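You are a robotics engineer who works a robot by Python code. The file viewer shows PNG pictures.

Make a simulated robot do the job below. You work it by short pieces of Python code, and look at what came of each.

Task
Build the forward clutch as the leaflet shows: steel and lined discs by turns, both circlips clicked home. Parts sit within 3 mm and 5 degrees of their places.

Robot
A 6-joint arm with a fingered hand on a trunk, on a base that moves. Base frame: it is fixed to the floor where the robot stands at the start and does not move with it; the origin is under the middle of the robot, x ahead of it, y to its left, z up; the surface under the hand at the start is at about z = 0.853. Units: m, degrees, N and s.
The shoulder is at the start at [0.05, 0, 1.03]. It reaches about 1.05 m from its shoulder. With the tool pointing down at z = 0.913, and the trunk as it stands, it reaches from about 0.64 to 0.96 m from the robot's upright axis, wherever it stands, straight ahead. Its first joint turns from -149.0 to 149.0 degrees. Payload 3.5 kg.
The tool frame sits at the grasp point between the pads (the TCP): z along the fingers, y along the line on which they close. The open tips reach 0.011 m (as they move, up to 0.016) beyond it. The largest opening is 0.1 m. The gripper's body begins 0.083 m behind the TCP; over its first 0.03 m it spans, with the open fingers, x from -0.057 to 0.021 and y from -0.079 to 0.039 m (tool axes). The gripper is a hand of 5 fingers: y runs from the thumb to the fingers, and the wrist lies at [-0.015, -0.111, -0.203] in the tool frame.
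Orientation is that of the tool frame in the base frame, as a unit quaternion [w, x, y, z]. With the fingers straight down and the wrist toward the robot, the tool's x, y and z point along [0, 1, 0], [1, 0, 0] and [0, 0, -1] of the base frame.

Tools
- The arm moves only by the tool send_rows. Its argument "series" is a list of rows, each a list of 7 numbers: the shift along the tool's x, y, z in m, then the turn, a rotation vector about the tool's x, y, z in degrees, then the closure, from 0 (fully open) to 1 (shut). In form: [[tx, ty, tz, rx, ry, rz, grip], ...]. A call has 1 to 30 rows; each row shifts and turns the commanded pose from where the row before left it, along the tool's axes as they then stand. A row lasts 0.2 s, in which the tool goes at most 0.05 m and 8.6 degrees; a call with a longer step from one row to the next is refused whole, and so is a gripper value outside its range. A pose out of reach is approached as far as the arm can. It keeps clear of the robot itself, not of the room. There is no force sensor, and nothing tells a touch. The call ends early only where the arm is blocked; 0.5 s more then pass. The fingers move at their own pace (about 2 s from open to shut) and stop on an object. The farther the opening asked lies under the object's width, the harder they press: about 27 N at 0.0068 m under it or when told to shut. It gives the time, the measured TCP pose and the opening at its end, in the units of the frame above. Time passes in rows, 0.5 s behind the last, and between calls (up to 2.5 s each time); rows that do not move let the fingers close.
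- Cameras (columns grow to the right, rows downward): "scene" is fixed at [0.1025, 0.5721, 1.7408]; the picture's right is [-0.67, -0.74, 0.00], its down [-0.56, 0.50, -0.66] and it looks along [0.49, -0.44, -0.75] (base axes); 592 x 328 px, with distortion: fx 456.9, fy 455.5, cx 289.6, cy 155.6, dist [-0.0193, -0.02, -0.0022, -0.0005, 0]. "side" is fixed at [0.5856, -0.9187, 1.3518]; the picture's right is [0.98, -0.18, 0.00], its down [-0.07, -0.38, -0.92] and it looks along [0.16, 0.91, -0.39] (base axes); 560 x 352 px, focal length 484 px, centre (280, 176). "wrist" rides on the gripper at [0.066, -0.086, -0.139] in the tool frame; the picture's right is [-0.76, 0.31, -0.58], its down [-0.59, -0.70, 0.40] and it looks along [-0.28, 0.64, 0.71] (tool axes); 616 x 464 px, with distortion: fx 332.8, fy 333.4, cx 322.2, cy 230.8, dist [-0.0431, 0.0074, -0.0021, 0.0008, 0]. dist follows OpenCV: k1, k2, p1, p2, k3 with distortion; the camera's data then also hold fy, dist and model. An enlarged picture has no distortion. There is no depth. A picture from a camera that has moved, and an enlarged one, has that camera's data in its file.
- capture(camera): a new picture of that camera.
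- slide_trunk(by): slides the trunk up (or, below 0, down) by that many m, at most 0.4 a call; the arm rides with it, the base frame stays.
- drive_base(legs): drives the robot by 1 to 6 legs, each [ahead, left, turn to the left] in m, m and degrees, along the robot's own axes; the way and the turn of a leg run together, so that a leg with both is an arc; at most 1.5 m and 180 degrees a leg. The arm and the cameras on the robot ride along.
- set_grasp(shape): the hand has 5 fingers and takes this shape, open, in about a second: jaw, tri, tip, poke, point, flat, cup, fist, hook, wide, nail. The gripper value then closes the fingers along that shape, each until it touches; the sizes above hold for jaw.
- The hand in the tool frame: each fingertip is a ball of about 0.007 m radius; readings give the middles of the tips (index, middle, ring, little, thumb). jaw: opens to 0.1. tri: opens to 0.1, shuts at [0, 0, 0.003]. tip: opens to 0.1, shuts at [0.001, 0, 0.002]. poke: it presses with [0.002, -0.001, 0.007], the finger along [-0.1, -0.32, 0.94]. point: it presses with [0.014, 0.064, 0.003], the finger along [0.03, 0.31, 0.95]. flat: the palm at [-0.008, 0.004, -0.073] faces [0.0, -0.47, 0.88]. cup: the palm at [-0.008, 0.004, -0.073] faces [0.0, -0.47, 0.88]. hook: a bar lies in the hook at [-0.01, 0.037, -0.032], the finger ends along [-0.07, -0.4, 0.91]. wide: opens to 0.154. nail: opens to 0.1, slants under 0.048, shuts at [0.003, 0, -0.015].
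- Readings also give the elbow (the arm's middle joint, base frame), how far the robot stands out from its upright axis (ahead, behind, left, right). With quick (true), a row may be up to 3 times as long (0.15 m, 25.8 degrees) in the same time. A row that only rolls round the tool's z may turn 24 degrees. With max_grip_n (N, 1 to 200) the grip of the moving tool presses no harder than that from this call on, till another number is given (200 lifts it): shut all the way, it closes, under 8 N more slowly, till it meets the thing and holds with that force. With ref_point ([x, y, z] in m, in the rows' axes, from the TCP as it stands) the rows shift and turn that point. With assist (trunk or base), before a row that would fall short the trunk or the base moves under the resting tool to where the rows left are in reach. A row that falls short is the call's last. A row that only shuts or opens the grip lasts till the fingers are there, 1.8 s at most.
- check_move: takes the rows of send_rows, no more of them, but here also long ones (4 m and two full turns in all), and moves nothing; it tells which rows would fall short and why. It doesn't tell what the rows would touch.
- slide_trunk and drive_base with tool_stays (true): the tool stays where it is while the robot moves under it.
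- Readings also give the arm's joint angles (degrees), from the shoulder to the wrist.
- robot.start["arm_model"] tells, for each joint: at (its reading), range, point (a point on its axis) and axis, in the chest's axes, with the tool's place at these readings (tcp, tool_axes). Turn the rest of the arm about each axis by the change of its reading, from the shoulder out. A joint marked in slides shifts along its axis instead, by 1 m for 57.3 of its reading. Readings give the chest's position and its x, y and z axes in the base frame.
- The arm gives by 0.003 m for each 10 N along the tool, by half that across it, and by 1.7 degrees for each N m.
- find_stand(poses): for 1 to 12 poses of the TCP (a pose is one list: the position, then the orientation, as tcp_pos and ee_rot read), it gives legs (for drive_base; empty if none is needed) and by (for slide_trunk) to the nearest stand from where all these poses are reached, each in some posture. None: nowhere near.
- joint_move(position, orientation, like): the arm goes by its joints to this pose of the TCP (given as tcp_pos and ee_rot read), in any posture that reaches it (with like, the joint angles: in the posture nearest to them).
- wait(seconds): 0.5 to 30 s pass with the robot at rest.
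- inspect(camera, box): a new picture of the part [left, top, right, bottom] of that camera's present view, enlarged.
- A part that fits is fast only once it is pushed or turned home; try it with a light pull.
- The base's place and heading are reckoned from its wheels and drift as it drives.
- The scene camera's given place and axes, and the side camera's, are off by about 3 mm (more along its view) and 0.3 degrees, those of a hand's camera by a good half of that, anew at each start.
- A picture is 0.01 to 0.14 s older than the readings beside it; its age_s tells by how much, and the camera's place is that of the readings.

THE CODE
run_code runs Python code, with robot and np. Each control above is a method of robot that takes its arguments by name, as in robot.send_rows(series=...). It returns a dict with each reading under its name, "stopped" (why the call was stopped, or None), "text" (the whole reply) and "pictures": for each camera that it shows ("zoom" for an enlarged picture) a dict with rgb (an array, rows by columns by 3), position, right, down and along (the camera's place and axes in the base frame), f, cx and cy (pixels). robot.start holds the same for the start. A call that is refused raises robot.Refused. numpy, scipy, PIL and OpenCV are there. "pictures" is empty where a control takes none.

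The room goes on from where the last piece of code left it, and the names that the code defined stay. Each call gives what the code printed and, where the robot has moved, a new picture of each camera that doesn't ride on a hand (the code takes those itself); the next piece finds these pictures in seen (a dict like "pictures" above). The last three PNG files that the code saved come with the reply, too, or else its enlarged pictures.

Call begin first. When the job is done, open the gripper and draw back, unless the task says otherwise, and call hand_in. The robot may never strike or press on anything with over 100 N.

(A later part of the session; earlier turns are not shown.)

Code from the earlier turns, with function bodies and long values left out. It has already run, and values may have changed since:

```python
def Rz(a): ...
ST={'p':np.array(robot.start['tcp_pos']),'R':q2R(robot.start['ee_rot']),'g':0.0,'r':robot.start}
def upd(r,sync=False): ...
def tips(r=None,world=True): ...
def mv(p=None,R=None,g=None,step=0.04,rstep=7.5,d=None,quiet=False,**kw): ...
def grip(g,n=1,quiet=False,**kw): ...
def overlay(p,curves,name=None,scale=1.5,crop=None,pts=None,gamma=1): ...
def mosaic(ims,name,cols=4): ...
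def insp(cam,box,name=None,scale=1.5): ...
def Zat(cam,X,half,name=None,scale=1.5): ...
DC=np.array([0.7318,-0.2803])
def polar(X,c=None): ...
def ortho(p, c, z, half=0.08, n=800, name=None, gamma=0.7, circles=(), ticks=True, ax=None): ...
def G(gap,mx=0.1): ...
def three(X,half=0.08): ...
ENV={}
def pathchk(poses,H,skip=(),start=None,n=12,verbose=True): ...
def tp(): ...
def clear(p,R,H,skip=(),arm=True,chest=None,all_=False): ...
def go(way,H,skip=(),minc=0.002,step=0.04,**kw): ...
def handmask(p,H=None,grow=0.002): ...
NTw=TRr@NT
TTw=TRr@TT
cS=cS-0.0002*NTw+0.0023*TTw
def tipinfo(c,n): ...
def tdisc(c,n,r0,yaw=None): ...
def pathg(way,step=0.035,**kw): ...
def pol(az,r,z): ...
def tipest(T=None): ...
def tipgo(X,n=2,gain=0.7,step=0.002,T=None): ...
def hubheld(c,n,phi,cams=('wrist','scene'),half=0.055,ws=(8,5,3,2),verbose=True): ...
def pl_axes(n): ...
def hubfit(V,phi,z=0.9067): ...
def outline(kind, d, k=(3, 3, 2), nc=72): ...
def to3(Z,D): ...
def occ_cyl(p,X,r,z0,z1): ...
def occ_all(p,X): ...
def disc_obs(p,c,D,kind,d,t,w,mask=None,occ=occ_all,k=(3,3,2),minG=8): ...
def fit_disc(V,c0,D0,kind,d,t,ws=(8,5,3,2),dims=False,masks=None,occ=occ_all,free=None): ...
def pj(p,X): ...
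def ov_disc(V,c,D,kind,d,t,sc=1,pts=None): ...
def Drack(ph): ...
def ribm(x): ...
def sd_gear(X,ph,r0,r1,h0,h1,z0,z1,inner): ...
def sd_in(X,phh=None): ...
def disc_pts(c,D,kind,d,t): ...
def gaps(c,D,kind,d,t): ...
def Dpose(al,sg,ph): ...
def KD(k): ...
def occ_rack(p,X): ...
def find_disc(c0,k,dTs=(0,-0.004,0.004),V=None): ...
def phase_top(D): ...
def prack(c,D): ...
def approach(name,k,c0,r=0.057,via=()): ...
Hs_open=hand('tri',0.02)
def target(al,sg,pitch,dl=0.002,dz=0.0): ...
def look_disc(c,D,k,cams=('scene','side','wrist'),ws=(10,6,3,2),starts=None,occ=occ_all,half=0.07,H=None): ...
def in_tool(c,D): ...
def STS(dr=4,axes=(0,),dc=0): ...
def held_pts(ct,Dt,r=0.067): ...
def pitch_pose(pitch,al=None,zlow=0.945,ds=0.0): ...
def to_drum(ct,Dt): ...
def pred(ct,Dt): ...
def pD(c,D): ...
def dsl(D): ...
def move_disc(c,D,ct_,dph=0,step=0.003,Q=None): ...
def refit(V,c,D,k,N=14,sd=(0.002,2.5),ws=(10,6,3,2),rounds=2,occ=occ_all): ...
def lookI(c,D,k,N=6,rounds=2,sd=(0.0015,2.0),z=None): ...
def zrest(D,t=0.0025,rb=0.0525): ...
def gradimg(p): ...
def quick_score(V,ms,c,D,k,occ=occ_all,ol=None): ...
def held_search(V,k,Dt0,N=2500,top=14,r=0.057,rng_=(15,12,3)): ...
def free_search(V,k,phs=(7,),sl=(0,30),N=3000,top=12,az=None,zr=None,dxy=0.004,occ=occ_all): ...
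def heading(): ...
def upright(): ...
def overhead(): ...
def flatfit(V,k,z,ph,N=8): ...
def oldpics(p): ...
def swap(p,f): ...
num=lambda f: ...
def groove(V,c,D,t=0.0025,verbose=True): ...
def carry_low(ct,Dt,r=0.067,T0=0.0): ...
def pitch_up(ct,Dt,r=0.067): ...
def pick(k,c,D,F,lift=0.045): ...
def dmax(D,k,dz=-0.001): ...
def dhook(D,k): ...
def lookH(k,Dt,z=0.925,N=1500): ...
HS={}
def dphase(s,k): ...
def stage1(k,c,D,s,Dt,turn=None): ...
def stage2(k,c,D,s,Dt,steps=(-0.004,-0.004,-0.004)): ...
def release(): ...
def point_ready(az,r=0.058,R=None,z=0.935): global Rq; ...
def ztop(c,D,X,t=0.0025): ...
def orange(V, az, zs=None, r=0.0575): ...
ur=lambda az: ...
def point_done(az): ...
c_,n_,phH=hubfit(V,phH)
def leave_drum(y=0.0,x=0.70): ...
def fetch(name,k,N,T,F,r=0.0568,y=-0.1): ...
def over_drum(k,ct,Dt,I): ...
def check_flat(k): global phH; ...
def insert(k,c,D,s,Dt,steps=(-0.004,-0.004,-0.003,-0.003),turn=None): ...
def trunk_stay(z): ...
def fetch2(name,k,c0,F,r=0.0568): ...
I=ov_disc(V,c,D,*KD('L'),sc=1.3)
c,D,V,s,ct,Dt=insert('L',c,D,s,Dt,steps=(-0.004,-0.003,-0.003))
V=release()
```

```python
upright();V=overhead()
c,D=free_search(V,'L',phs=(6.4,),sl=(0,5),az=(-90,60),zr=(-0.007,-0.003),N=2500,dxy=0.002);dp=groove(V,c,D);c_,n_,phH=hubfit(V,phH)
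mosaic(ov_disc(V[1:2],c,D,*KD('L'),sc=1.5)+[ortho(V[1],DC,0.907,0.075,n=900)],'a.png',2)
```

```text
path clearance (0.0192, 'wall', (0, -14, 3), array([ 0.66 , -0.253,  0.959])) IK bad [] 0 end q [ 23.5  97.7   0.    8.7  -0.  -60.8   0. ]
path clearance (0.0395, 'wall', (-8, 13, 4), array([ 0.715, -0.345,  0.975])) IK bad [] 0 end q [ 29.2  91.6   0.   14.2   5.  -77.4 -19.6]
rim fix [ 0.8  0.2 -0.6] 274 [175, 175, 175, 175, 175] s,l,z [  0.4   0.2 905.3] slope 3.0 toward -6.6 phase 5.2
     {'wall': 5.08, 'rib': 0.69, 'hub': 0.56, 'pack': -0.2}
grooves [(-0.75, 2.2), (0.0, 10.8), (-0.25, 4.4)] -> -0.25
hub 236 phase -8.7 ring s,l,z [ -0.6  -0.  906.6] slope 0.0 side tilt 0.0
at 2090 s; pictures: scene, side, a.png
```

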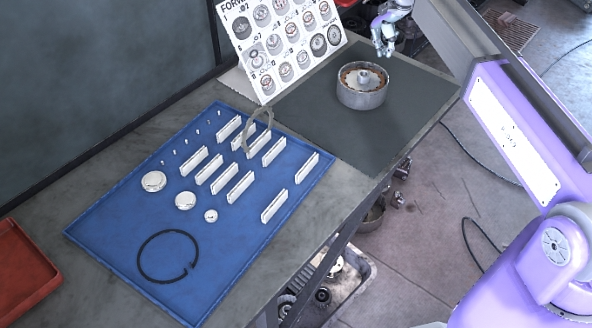

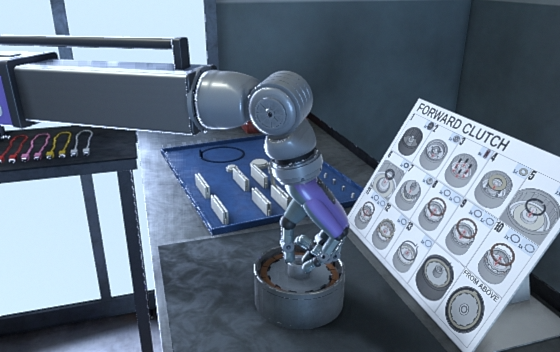

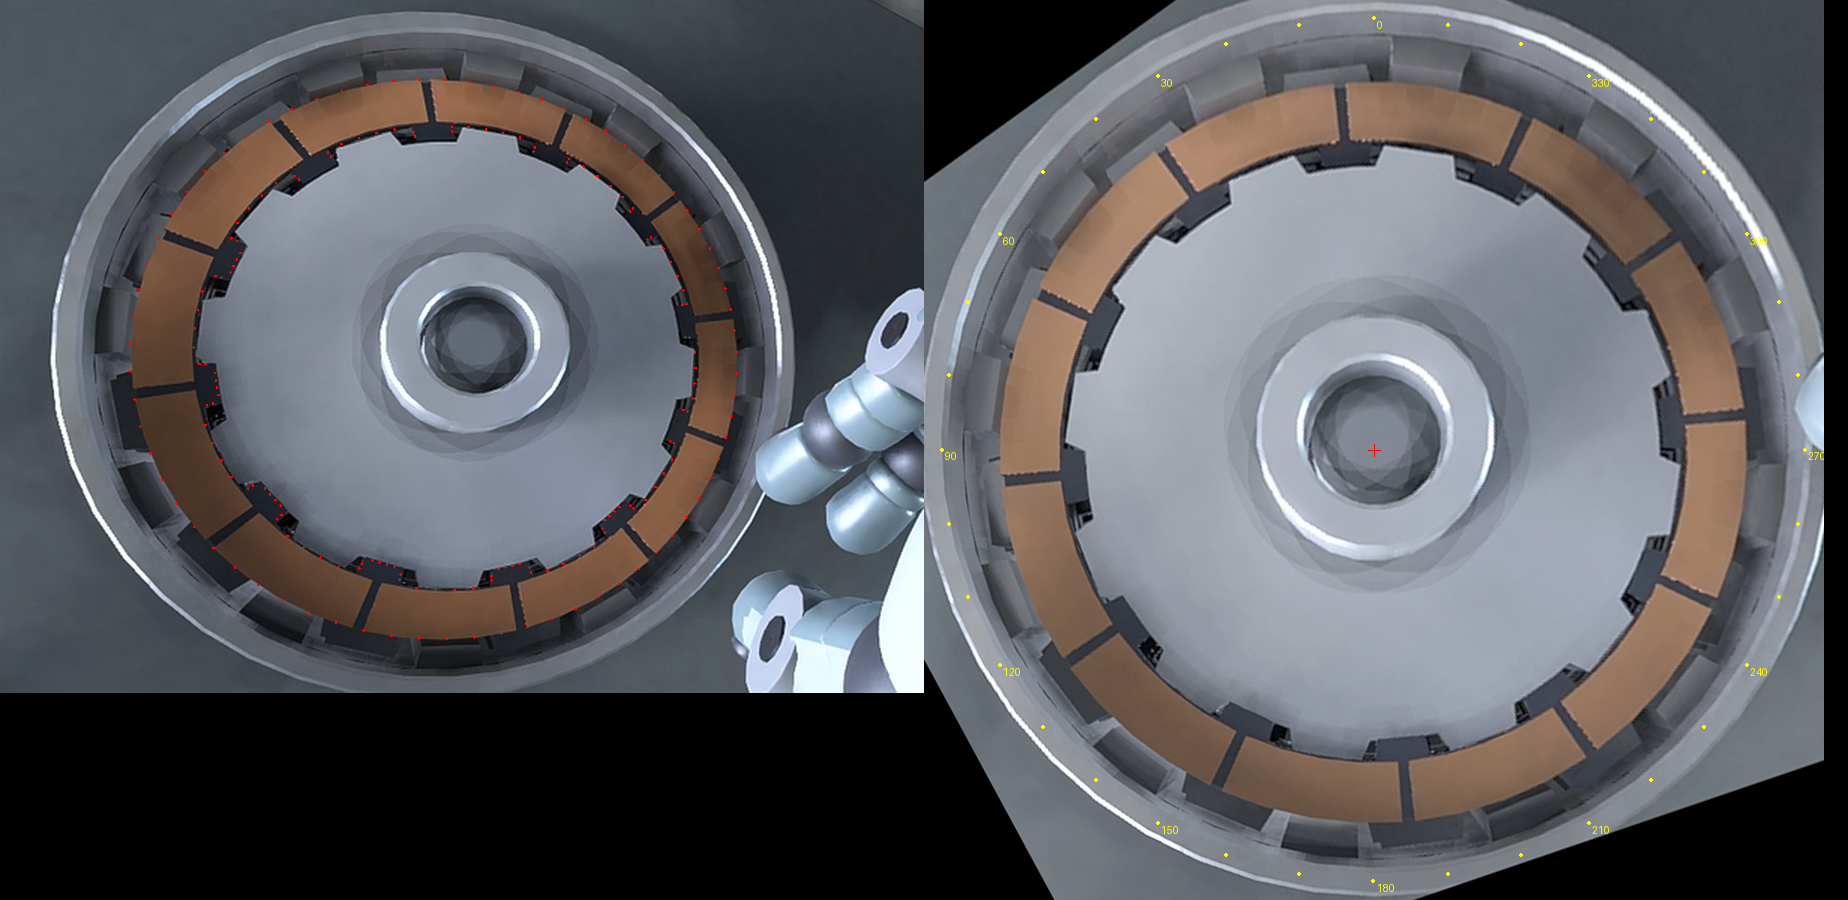

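```python
def press_fix(az,c,D,t=0.0025,r0=0.0555,tang=0.0,steps=((0.002,0.001),(0.0015,0.0008))):
    X=pol(az,r0,0.9);zc=ztop(c,D,X,t)+0.0064/D[2,2];print('touch at',round(zc,4))
    e=tipgo(np.r_[X[:2],zc+0.003],n=3);print(polar(e));I=[]
    mv(d=[0,0,-0.0042],step=0.0015,quiet=True);print(polar(tipest()),ST['p'][2]-ST['mp'][2])
    for dr,dz in steps:
        mv(d=dr*ur(az)+tang*ur(az+90)-[0,0,dz],step=0.001,quiet=True);print(polar(tipest()),ST['p'][2]-ST['mp'][2]);I+=orange(None,az)
    mosaic([overlay(v,[],scale=1.3,gamma=0.75) for v in I],'a.png',2)
point_ready(181,r=0.056);press_fix(181,c,D,tang=0.0005)
```

```text
2093.5 gap 0.0 idx [13.6 62.4 -4.1] thumb [ 17.6  30.1 -24.3] mid [-10.  -18.9 -44.9]
[(0.0055, 'wall', (12, 58, -18)), (0.0118, 'ribs', (12, 58, -18)), (0.0137, 'hubD', (12, 58, -18)), (0.0306, 'retainer', (12, 58, -18))]
path clearance (0.0121, 'wall', (14, 63, -4), array([ 0.614, -0.273,  0.953])) IK bad [] 0 end q [ 27.6  89.7   0.    6.5   2.3 -72.9  -8. ]
touch at 0.9158
[   0.0549 -178.4671    0.9189]
[   0.0547 -179.0758    0.915 ] 0.0011276955319742266
[   0.0582 -178.9495    0.9135] 0.0011276955319743376
[   0.0584 -178.5557    0.9119] 0.0017276955319741605
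at 2102 s; pictures: scene, side, a.png
```

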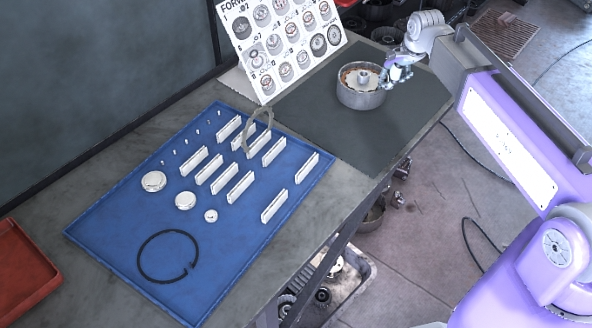

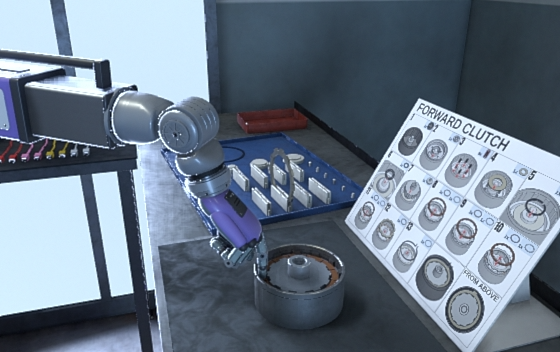

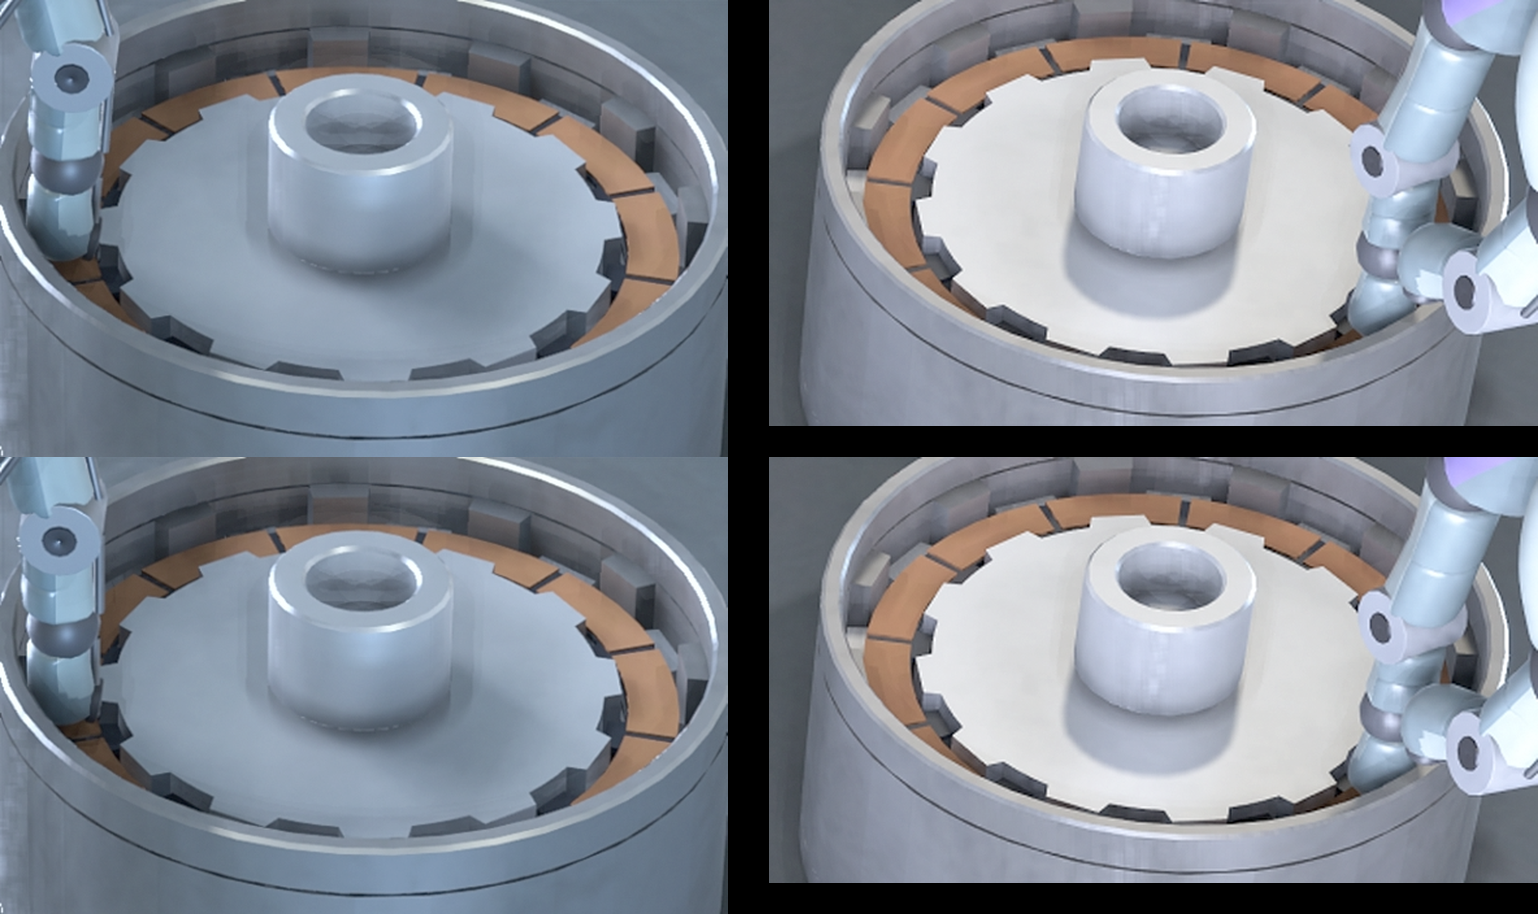

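```python
point_done(181);c,D,V=check_flat('L')
```

```text
path clearance (0.0384, 'wall', (-10, 18, 3), array([ 0.715, -0.345,  0.975])) IK bad [] 0 end q [ 29.1  91.6   0.   14.2   5.  -77.4 -19.6]
rim fix [ 0.  -0.1 -0.6] 266 [145, 144, 144, 143, 143] s,l,z [ -0.1  -0.1 902.3] slope 0.1 toward 26.5 phase 5.5
expected z 0.90225
grooves [(-0.25, 1.7), (0.0, 10.9), (-0.25, 4.8)] -> 0.0
hub 281 phase -8.6 ring s,l,z [ -0.7   0.  906.7] slope -0.0 side tilt 0.1
at 2111 s; pictures: scene, side, a.png
```

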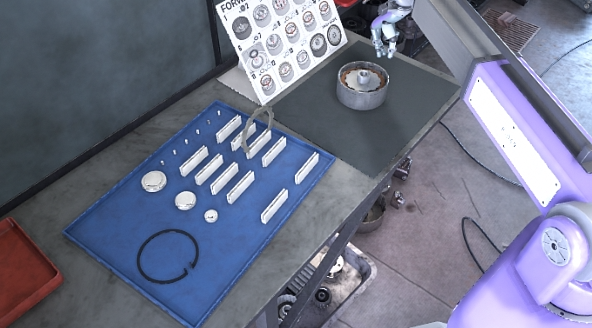

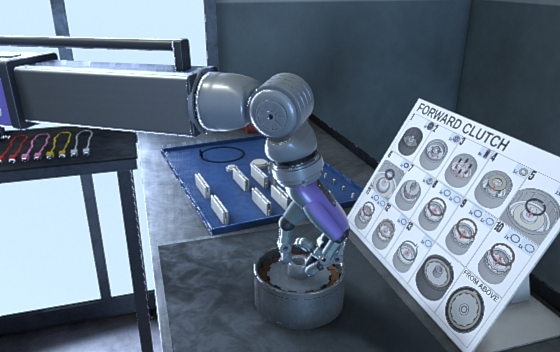

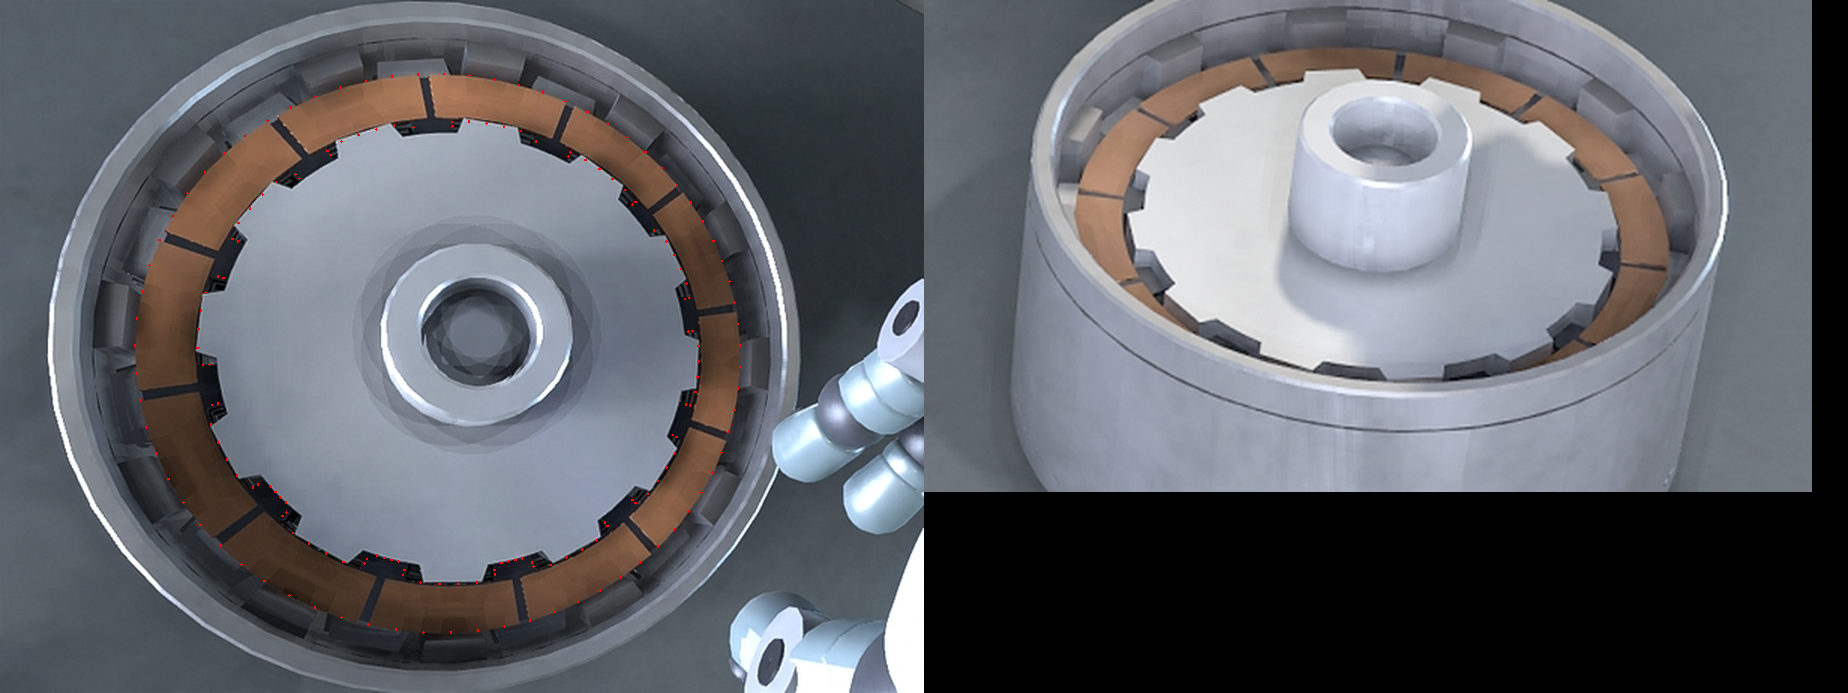

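```python
PACK=0.9035
leave_drum(-0.1)
A=[insp('side',[378,225,438,263],scale=1)['rgb'],insp('side',[400,245,470,289],scale=1)['rgb'],Zat('side',np.r_[(cS-0.148*TTw)[:2],0.95],0.04)['rgb'],Zat('scene',np.r_[(cS-0.148*TTw)[:2],0.94],0.05)['rgb']];mosaic(A,'b.png',2)
c,D,off,rad=fetch2('E','E',np.r_[(cS-0.146*TTw)[:2],0.9215],27,r=0.056)
V=[Zat('scene',c,0.07),Zat('side',c,0.068)];print(fit_disc(V,c,D,*KD('E'),ws=(4,3,2,2),dims=True,occ=occ_rack,masks=[handmask(p) for p in V])[3]*[1e3,1e3,1e3,1,1])
V2=three(tdisc(c,D[:,2],0.057),0.04);mosaic(ov_disc(V2,c,D,*KD('E'),pts=tips()[[0,1,4]]),'a.png',3)
```

```text
[203, 203, 202, 202, 202, 201] N,T [   0.2 -142.6] z 0.922 yaw 0.1 lean 0.1 top at tooth + -0.0
path clearance (0.1144, 'rackE', (9, 17, 4), array([0.767, 0.08 , 1.011])) IK bad [] 0 end q [ -3.7  92.7   0.    7.7   7.3 -56.4 -12.1]
fine err mm [ 0.8  1.  -0.1] rot [ 0.06 -0.07  0.09]
tips off plane [ 18.2  19.3 -18.2] radius [55.4 56.  55.6]
off 0.3 rad 55.7
[52.4264 62.5243 67.0191  7.1362  6.0276]
at 2120 s; pictures: scene, side, b.png, a.png
```

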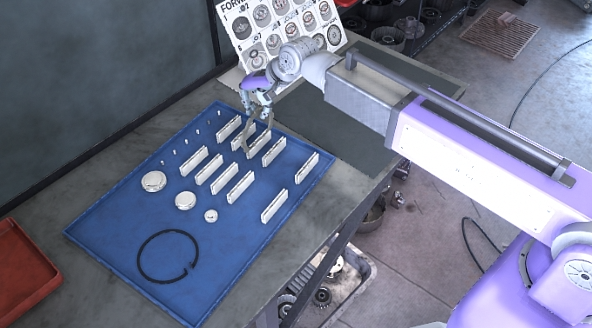

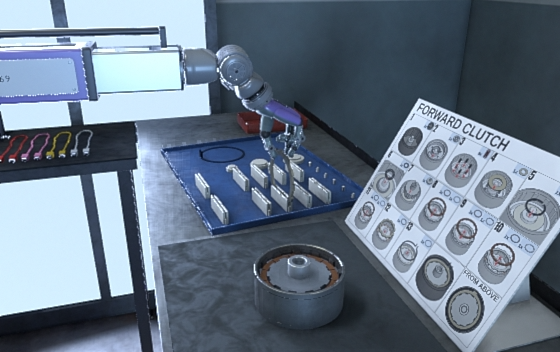

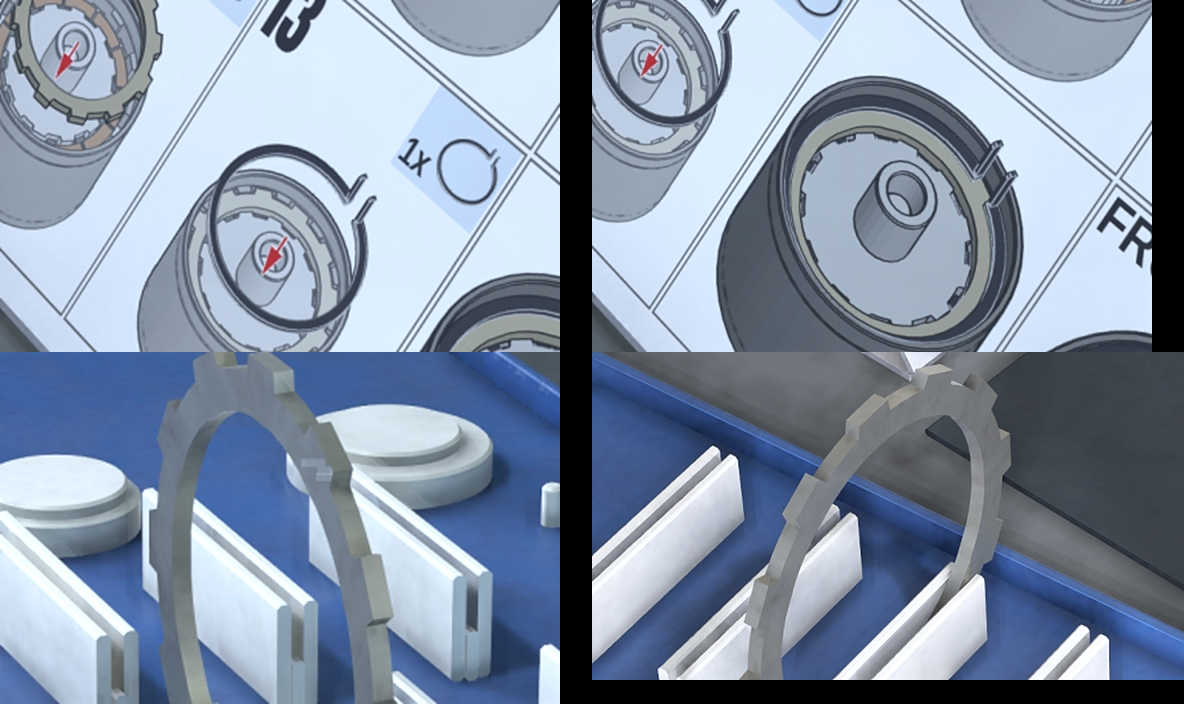

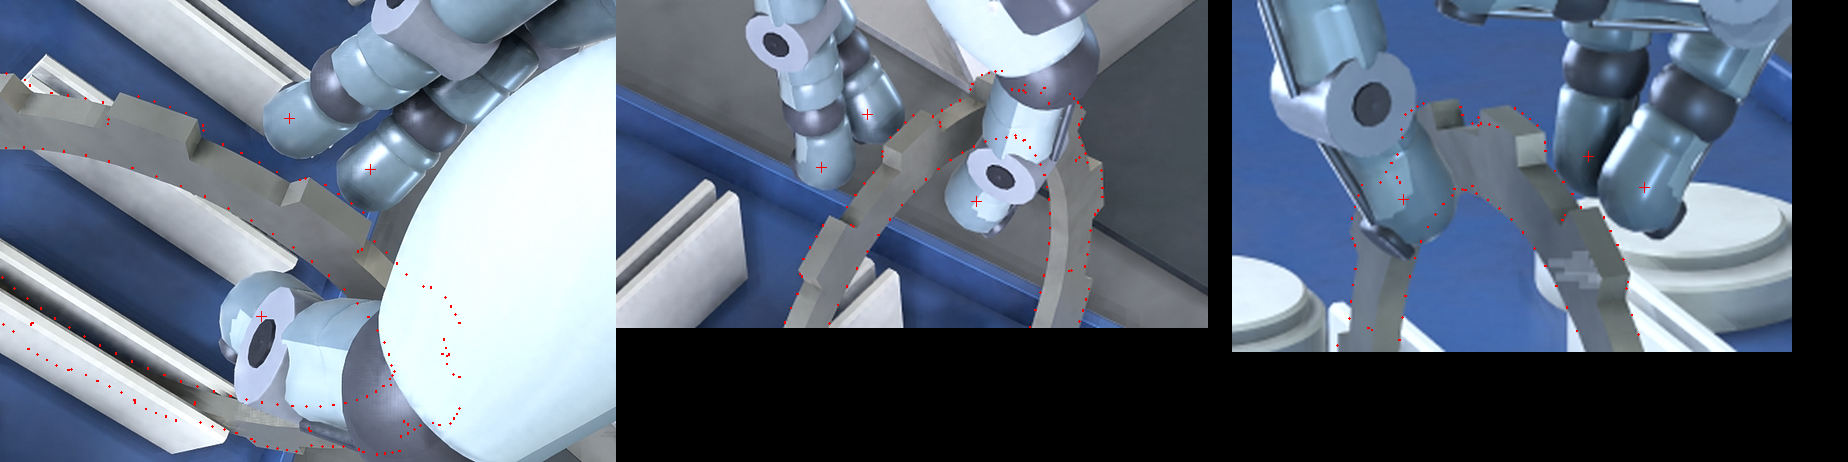

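```python
mv(d=[0,0,0.0007],quiet=True)
c,D,V,ct,Dt=pick('E',c,D,26,lift=0.012)
upd(robot.wait(seconds=6));V=[Zat('scene',c,0.07),Zat('side',c,0.068)];c,D,sc=held_search(V,'E',Dt,N=800,top=8,rng_=(12,0,3));prack(c,D);ct,Dt=in_tool(c,D);tp()
mosaic(ov_disc(V,c,D,*KD('E'),sc=1.4),'a.png',2)
```

```text
2123.2 gap 0.0002 idx [8.8 5.9 1.9] thumb [ 0.1 -7.4  3. ] mid [-9.2  5.5  2.6]
[207, 206, 206, 206, 206] N,T [  -0.  -144.7] z 0.9351 yaw -0.2 lean 0.5 top at tooth + 0.9
   in tool c [-1.9 -1.4 60.3] twist -0.2 droop -0.4 tips off plane [ 7.7  7.3 -5.6] radius [59.3 58.1 57.4]
[196, 196, 196, 195, 195] N,T [  -0.2 -145. ] z 0.9353 yaw -0.2 lean 0.6 top at tooth + 0.9
   in tool c [-2.2 -1.5 60. ] twist -0.2 droop -0.5 tips off plane [ 7.9  7.5 -5.4] radius [59.1 57.8 57.1]
2130.3 gap 0.0002 idx [8.8 5.9 1.9] thumb [ 0.1 -7.4  3. ] mid [-9.2  5.5  2.6]
at 2130 s; pictures: scene, side, a.png
```

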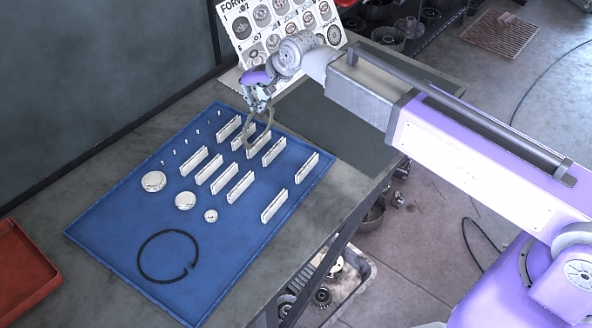

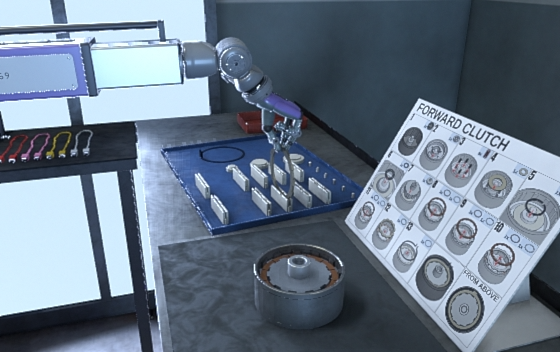

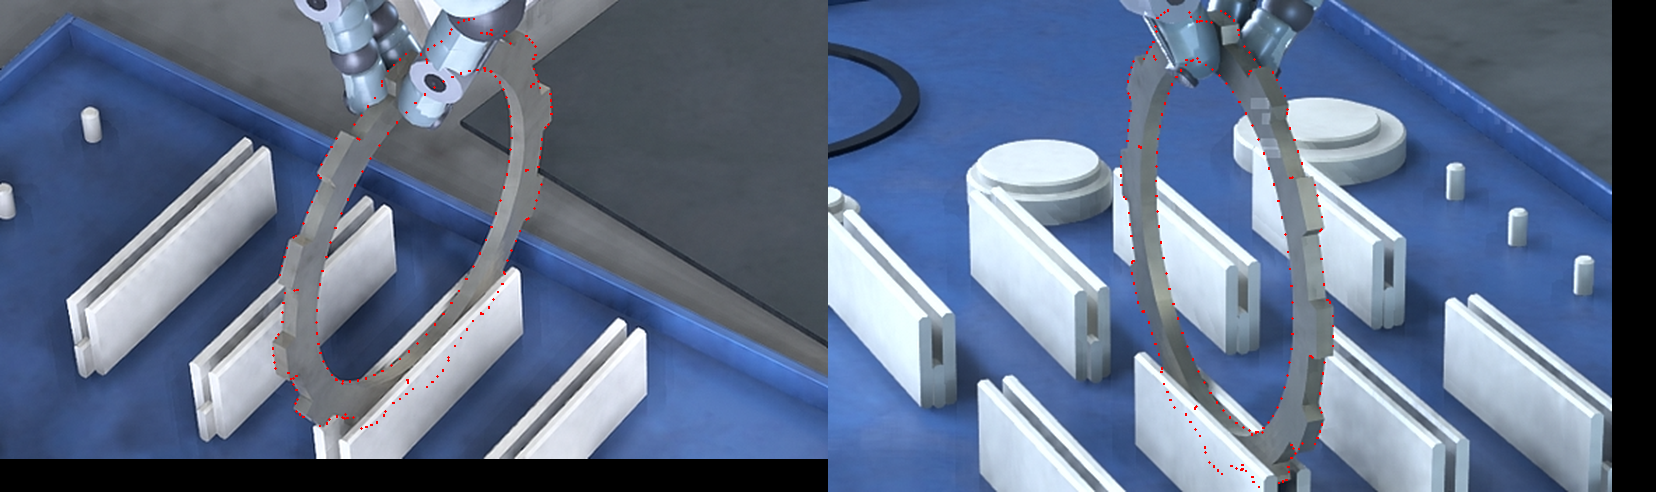

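```python
mv(d=[0,0,0.033],step=0.006,quiet=True);ENV.pop('E',None);to_drum(ct,Dt)
I=[];pt0=0
for pt in (45,70):
    way=[pitch_pose(p_,ds=0.03*float(np.clip((p_-15)/20,0,1)),zlow=0.948) for p_ in np.arange(pt0+5,pt+1,5)];cl,ok=pathchk(way,held_pts(ct,Dt),n=2);pt0=pt
    if not ok or cl<0.004: break
    pathg(way,step=0.02);robot.wait(seconds=0.5);c,D=pred(ct,Dt);V=[Zat('side',c,0.062),Zat('scene',c,0.062)]
    c,D,sc=held_search(V,'E',Dt,N=2500,top=14,rng_=(15,22,3));s=pD(c,D);ct,Dt=in_tool(c,D);tp();I+=ov_disc(V,c,D,*KD('E'),sc=1.3)
    if np.degrees(np.arcsin(Dt[2,2]))>17: break
mosaic(I,'a.png',2)
```

```text
path clearance (0.0146, 'rackE', (-9, -1, 127), array([0.769, 0.074, 1.028])) IK bad [] 0 end q [ 23.6  98.1   0.    8.6   0.1 -61.2  -0.1]
path clearance (0.0185, 'bossD', (5, -1, 127), array([ 0.729, -0.279,  1.073])) IK bad [] 0 end q [23.5 81.2  0.   1.6  1.2  0.8 -1.2]
[154, 153, 153, 153, 152] s,l,z [ 25.5  -4.2 998.5] slope 50.6 toward -19.5 phase 6.9
   in tool c [-3.1 -6.5 59.5] twist 3.1 droop 5.6 tips off plane [ 6.9  5.8 -8.6] radius [59.7 57.8 56.2]
2137.8 gap 0.0002 idx [7.8 5.6 1.6] thumb [ 0.8 -9.8  2.8] mid [-9.9  5.3  3. ]
path clearance (0.0241, 'wall', (4, -13, 126), array([ 0.719, -0.275,  1.04 ])) IK bad [] 0 end q [23.5 65.6  0.   2.8  0.  41.4 -0. ]
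[171, 171, 171, 171, 170] s,l,z [ 25.3  -2.5 969.6] slope 35.0 toward -19.2 phase 6.3
   in tool c [ -1.6 -14.6  60.5] twist 2.6 droop 15.0 tips off plane [ 3.1  6.6 -9.1] radius [63.3 61.3 57.9]
2139.9 gap 0.0002 idx [9.8 4.  1. ] thumb [-1.2 -8.4  2.2] mid [-7.8  7.9  3.4]
at 2140 s; pictures: scene, side, a.png
```

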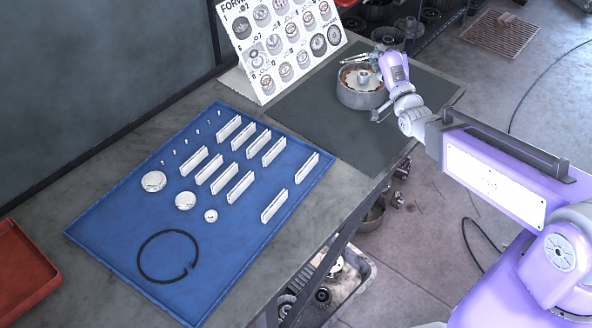

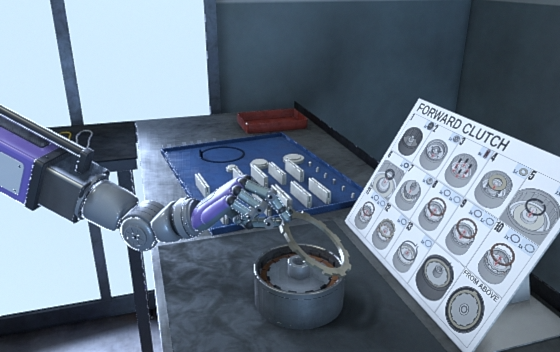

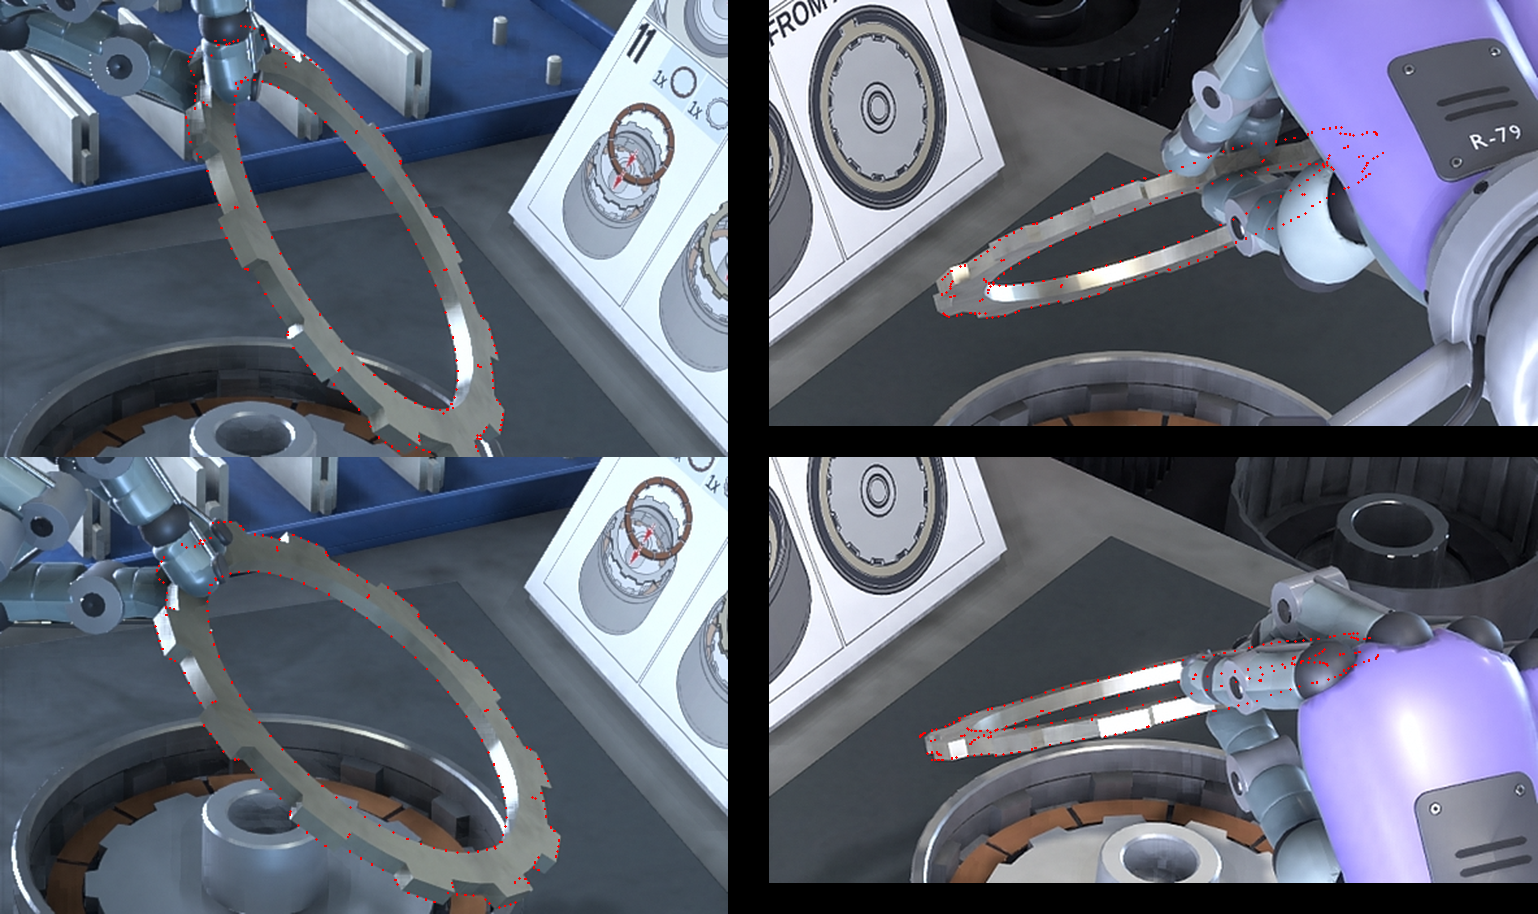

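```python
def zrestE(D): sg=np.arccos(D[2,2]);return max(PACK+0.0655*np.sin(sg)+0.0025*np.cos(sg),0)
def dmaxE(D):
    for dl in np.arange(0.0,0.012,0.00025):
        g=gaps(np.r_[DC,zrestE(D)]+dl*dsl(D),D,*KD('E'))
        if min(g['wall'],g['rib'])<0: return dl-0.00025
    return dl
def lookE(Dt,z=0.93):
    X=np.r_[DC,z];V=[Zat('side',X,0.056),Zat('scene',X,0.056)];c,D,sc=held_search(V,'E',Dt,N=2500,top=14,rng_=(15,22,3));s=pD(c,D);print('    ',gaps(c,D,*KD('E')),end='');ct,Dt=in_tool(c,D);HS['sc']=sc;return c,D,V,s,ct,Dt
print(zrestE(D),dmaxE(D))
t1=np.r_[DC,c[2]]+0.003*dsl(D);t2=np.r_[t1[:2],zrestE(D)+0.005];p0=ST['p'].copy();Q=Rz(0.5)
pathg([(t1+Q@(p0-c),Q@ST['R'],0.008),(t2+Q@(p0-c),Q@ST['R'],0.006)]);c,D,V,s,ct,Dt=lookE(Dt,0.94);tp()
mosaic(ov_disc(V,c,D,*KD('E'),sc=1.5),'a.png',2)
```

```text
0.9430905138672931 0.009
[155, 154, 154, 154, 154] s,l,z [  0.3   0.  948.6] slope 35.5 toward -36.7 phase 2.4
     {'wall': 6.86, 'rib': 7.78, 'hub': 2.01, 'pack': 4.14}   in tool c [ -2.6 -14.9  59.2] twist -7.7 droop 14.5 tips off plane [ 5.7  6.  -8. ] radius [62.4 59.4 57.5]
2142.2 gap 0.0034 idx [6.7 7.5 1.4] thumb [ 0.2 -7.8  1.6] mid [-9.7  5.   3.3]
at 2142 s; pictures: scene, side, a.png
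```

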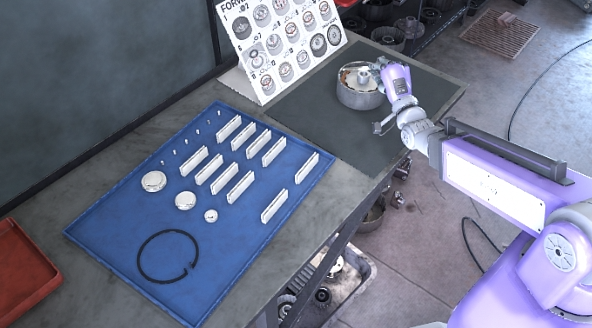

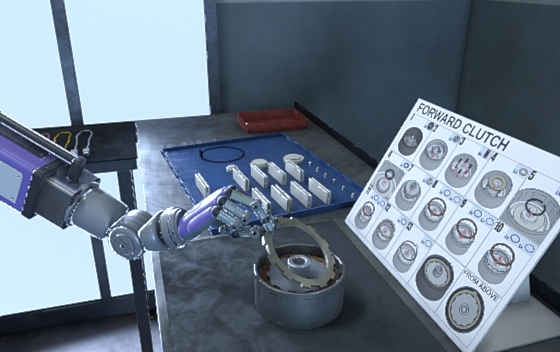

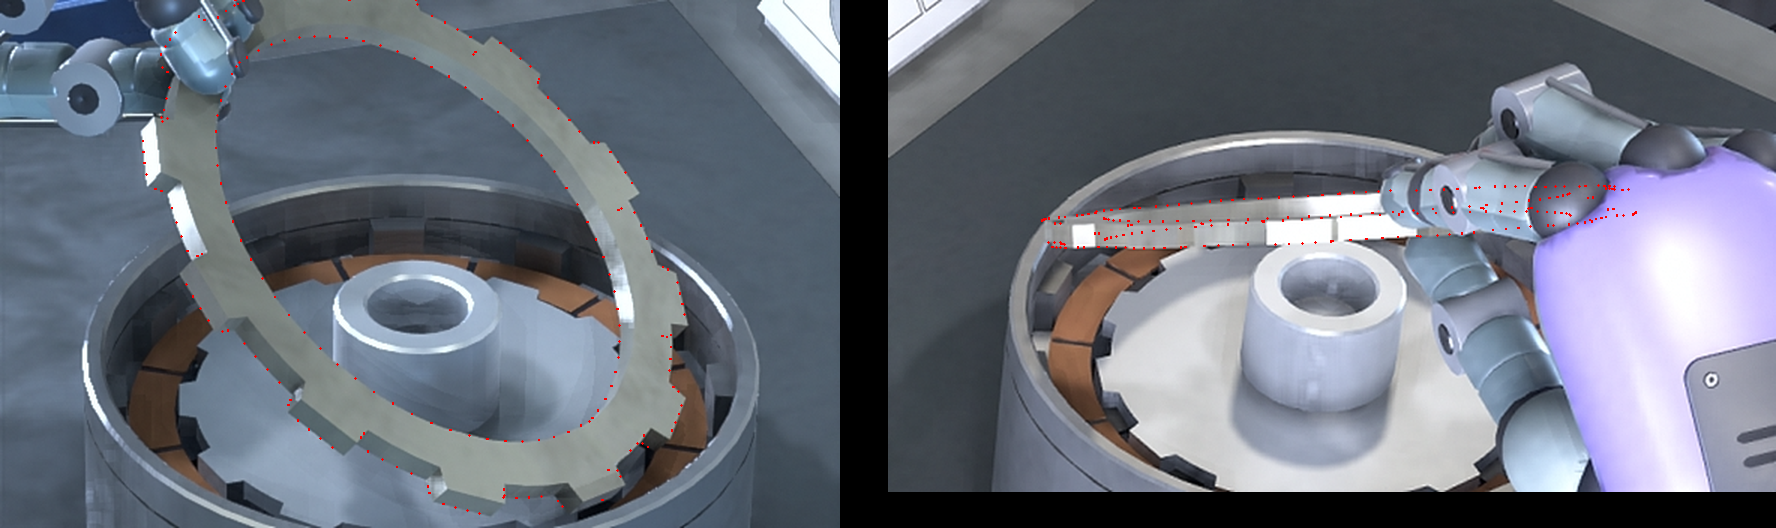

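```python
c,D=move_disc(c,D,np.r_[DC+0.006*dsl(D)[:2],c[2]-0.003],dph=3.5,step=0.003)
mv(d=[0,0,-0.003],step=0.002,quiet=True);c,D,V,s,ct,Dt=lookE(Dt,0.935)
for i in range(3):
    if HS['sc']<80: break
    dl=dmaxE(D)-0.001;d=0.75*(np.r_[DC,c[2]]+dl*dsl(D)-c)+[0,0,-0.005]-0.0022*dsl(D);dp=dphase(s,'S')
    c,D=move_disc(c,D,c+d,dph=dp*0.6 if abs(dp)>0.7 else 0,step=0.002);c,D,V,s,ct,Dt=lookE(Dt)
    cl=clear(ST['mp'],ST['mR'],Hs_open);print('      dmax',dmaxE(D),'thumb room',cl)
    if cl[0]<0.009: break
mosaic(ov_disc(V,c,D,*KD('E'),sc=1.5),'a.png',2);tp()
```

```text
[160, 159, 159, 159, 158] s,l,z [  7.   -1.2 943.8] slope 34.4 toward -30.6 phase 7.5
     {'wall': 0.72, 'rib': 2.15, 'hub': 5.39, 'pack': 0.42}   in tool c [ -2.1 -13.   60.5] twist -6.0 droop 13.8 tips off plane [ 4.2  4.4 -9.2] radius [62.  60.  58.1]
[171, 171, 171, 171, 171] s,l,z [  6.6  -0.2 941. ] slope 31.9 toward -20.2 phase 8.9
     {'wall': 0.85, 'rib': 1.16, 'hub': 4.65, 'pack': 0.02}   in tool c [ -2.3 -12.3  60.2] twist -0.1 droop 12.0 tips off plane [ 6.2  6.  -7.7] radius [62.2 59.5 57.9]
      dmax 0.008 thumb room (0.0244, 'wall', (0, -30, -23))
[184, 180, 180, 180, 179] s,l,z [  6.1   0.3 937.7] slope 29.0 toward -20.6 phase 9.4
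     {'wall': 0.57, 'rib': 0.35, 'hub': 3.55, 'pack': -0.43}   in tool c [-1.3 -8.  61.7] twist 0.1 droop 9.1 tips off plane [ 3.2  4.5 -9.3] radius [61.4 60.  59. ]
      dmax 0.00675 thumb room (0.0177, 'wall', (0, -28, -17))
[180, 180, 180, 179, 179] s,l,z [  4.8   0.5 935. ] slope 26.3 toward -21.4 phase 8.2
     {'wall': 0.55, 'rib': 1.06, 'hub': 2.96, 'pack': -0.43}   in tool c [-1.4 -6.8 60.5] twist 0.3 droop 6.4 tips off plane [ 5.   7.3 -7.5] radius [59.8 58.4 58. ]
      dmax 0.0055 thumb room (0.0136, 'wall', (0, -28, -17))
2147.1 gap 0.0 idx [9.2 4.7 2.5] thumb [-1.6 -7.8  2. ] mid [-7.6  7.   3.6]
at 2147 s; pictures: scene, side, a.png
```

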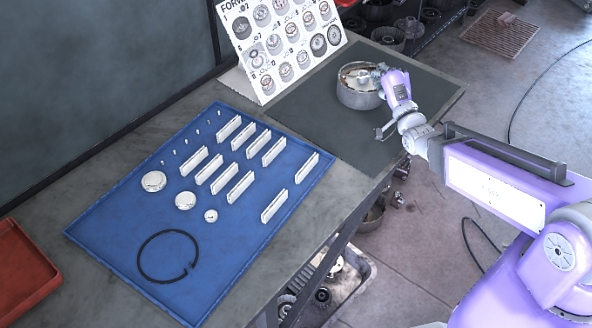

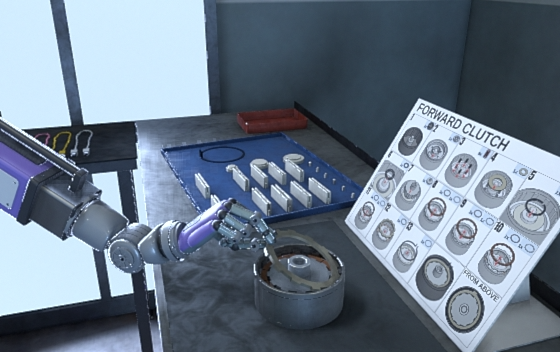

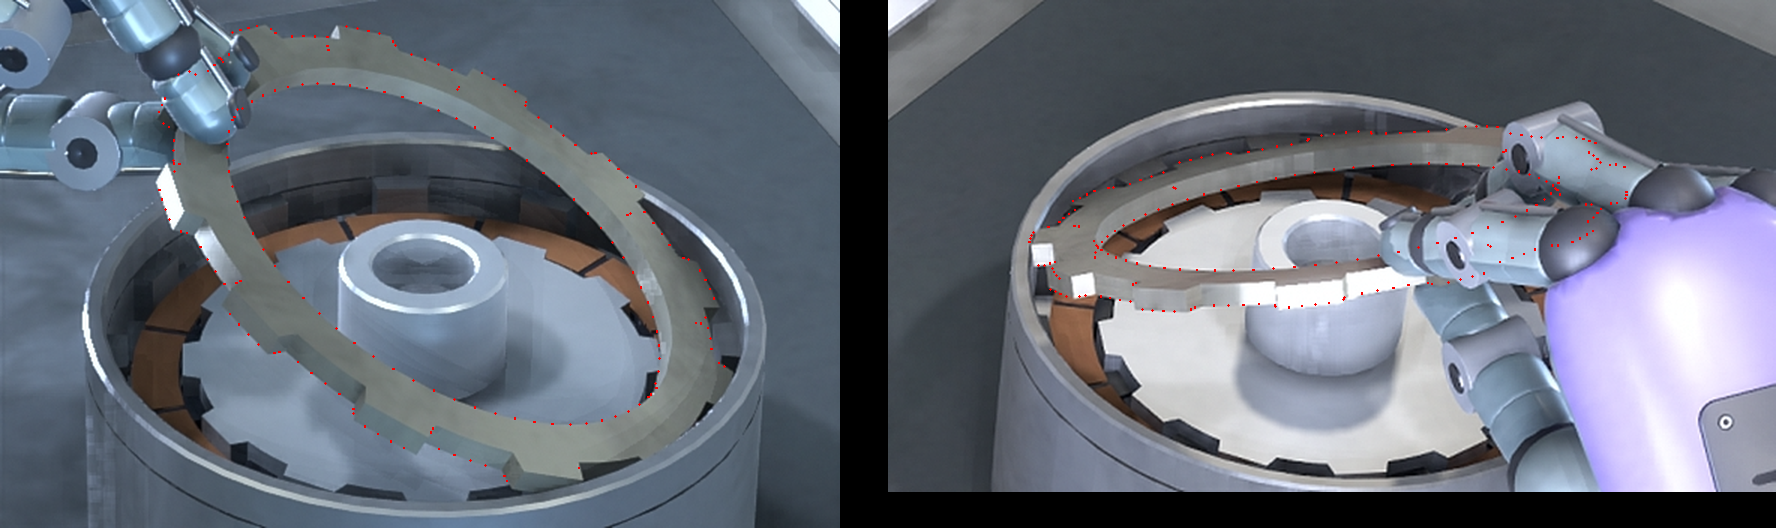

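```python
for dz in (-0.004,-0.003):
    dl=dmaxE(D)-0.0007;d=0.75*(np.r_[DC,c[2]]+dl*dsl(D)-c)+[0,0,dz]+0.35*dz*dsl(D);dp=dphase(s,'S')
    c,D=move_disc(c,D,c+d,dph=dp*0.6 if abs(dp)>0.7 else 0,step=0.002);c,D,V,s,ct,Dt=lookE(Dt)
    cl=clear(ST['mp'],ST['mR'],Hs_open);print('      dmax',dmaxE(D),'thumb room',cl)
    if cl[0]<0.008: break
grip(G(0.013),2,max_grip_n=200,quiet=True)
V=[Zat('side',np.r_[DC,0.92],0.052),Zat('scene',np.r_[DC,0.92],0.052)]
c,D=free_search(V,'E',sl=(16,25),az=(-40,0),zr=(0.001,0.006),N=2500);tipinfo(c,D[:,2])
mosaic(ov_disc(V,c,D,*KD('E'),sc=1.5),'a.png',2)
```

```text
[174, 173, 173, 173, 173] s,l,z [  4.    0.5 932.9] slope 24.7 toward -24.0 phase 6.9
     {'wall': 0.0, 'rib': 1.44, 'hub': 2.19, 'pack': -0.88}   in tool c [-1.  -5.6 61.3] twist -0.5 droop 4.8 tips off plane [ 5.3  5.8 -7.4] radius [60.3 59.6 59. ]
      dmax 0.00425 thumb room (0.011, 'wall', (0, -28, -17))
[174, 174, 173, 173, 173] s,l,z [  2.9   0.1 931.4] slope 23.3 toward -23.8 phase 7.4
     {'wall': 0.45, 'rib': 1.64, 'hub': 1.84, 'pack': -0.91}   in tool c [-1.2 -3.5 61.7] twist -0.4 droop 3.3 tips off plane [ 4.7  5.2 -8. ] radius [60.5 59.7 59.4]
      dmax 0.00375 thumb room (0.0085, 'wall', (0, -28, -17))
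[159, 159, 159, 158, 158] s,l,z [  3.2   0.8 928.4] slope 21.1 toward -17.1 phase 8.6
     {'wall': -0.39, 'rib': 0.63, 'hub': 0.49, 'pack': -1.55}
tips off plane [ 18.2  18.9 -11.6] radius [59.4 60.7 59.8]
at 2151 s; pictures: scene, side, a.png
```

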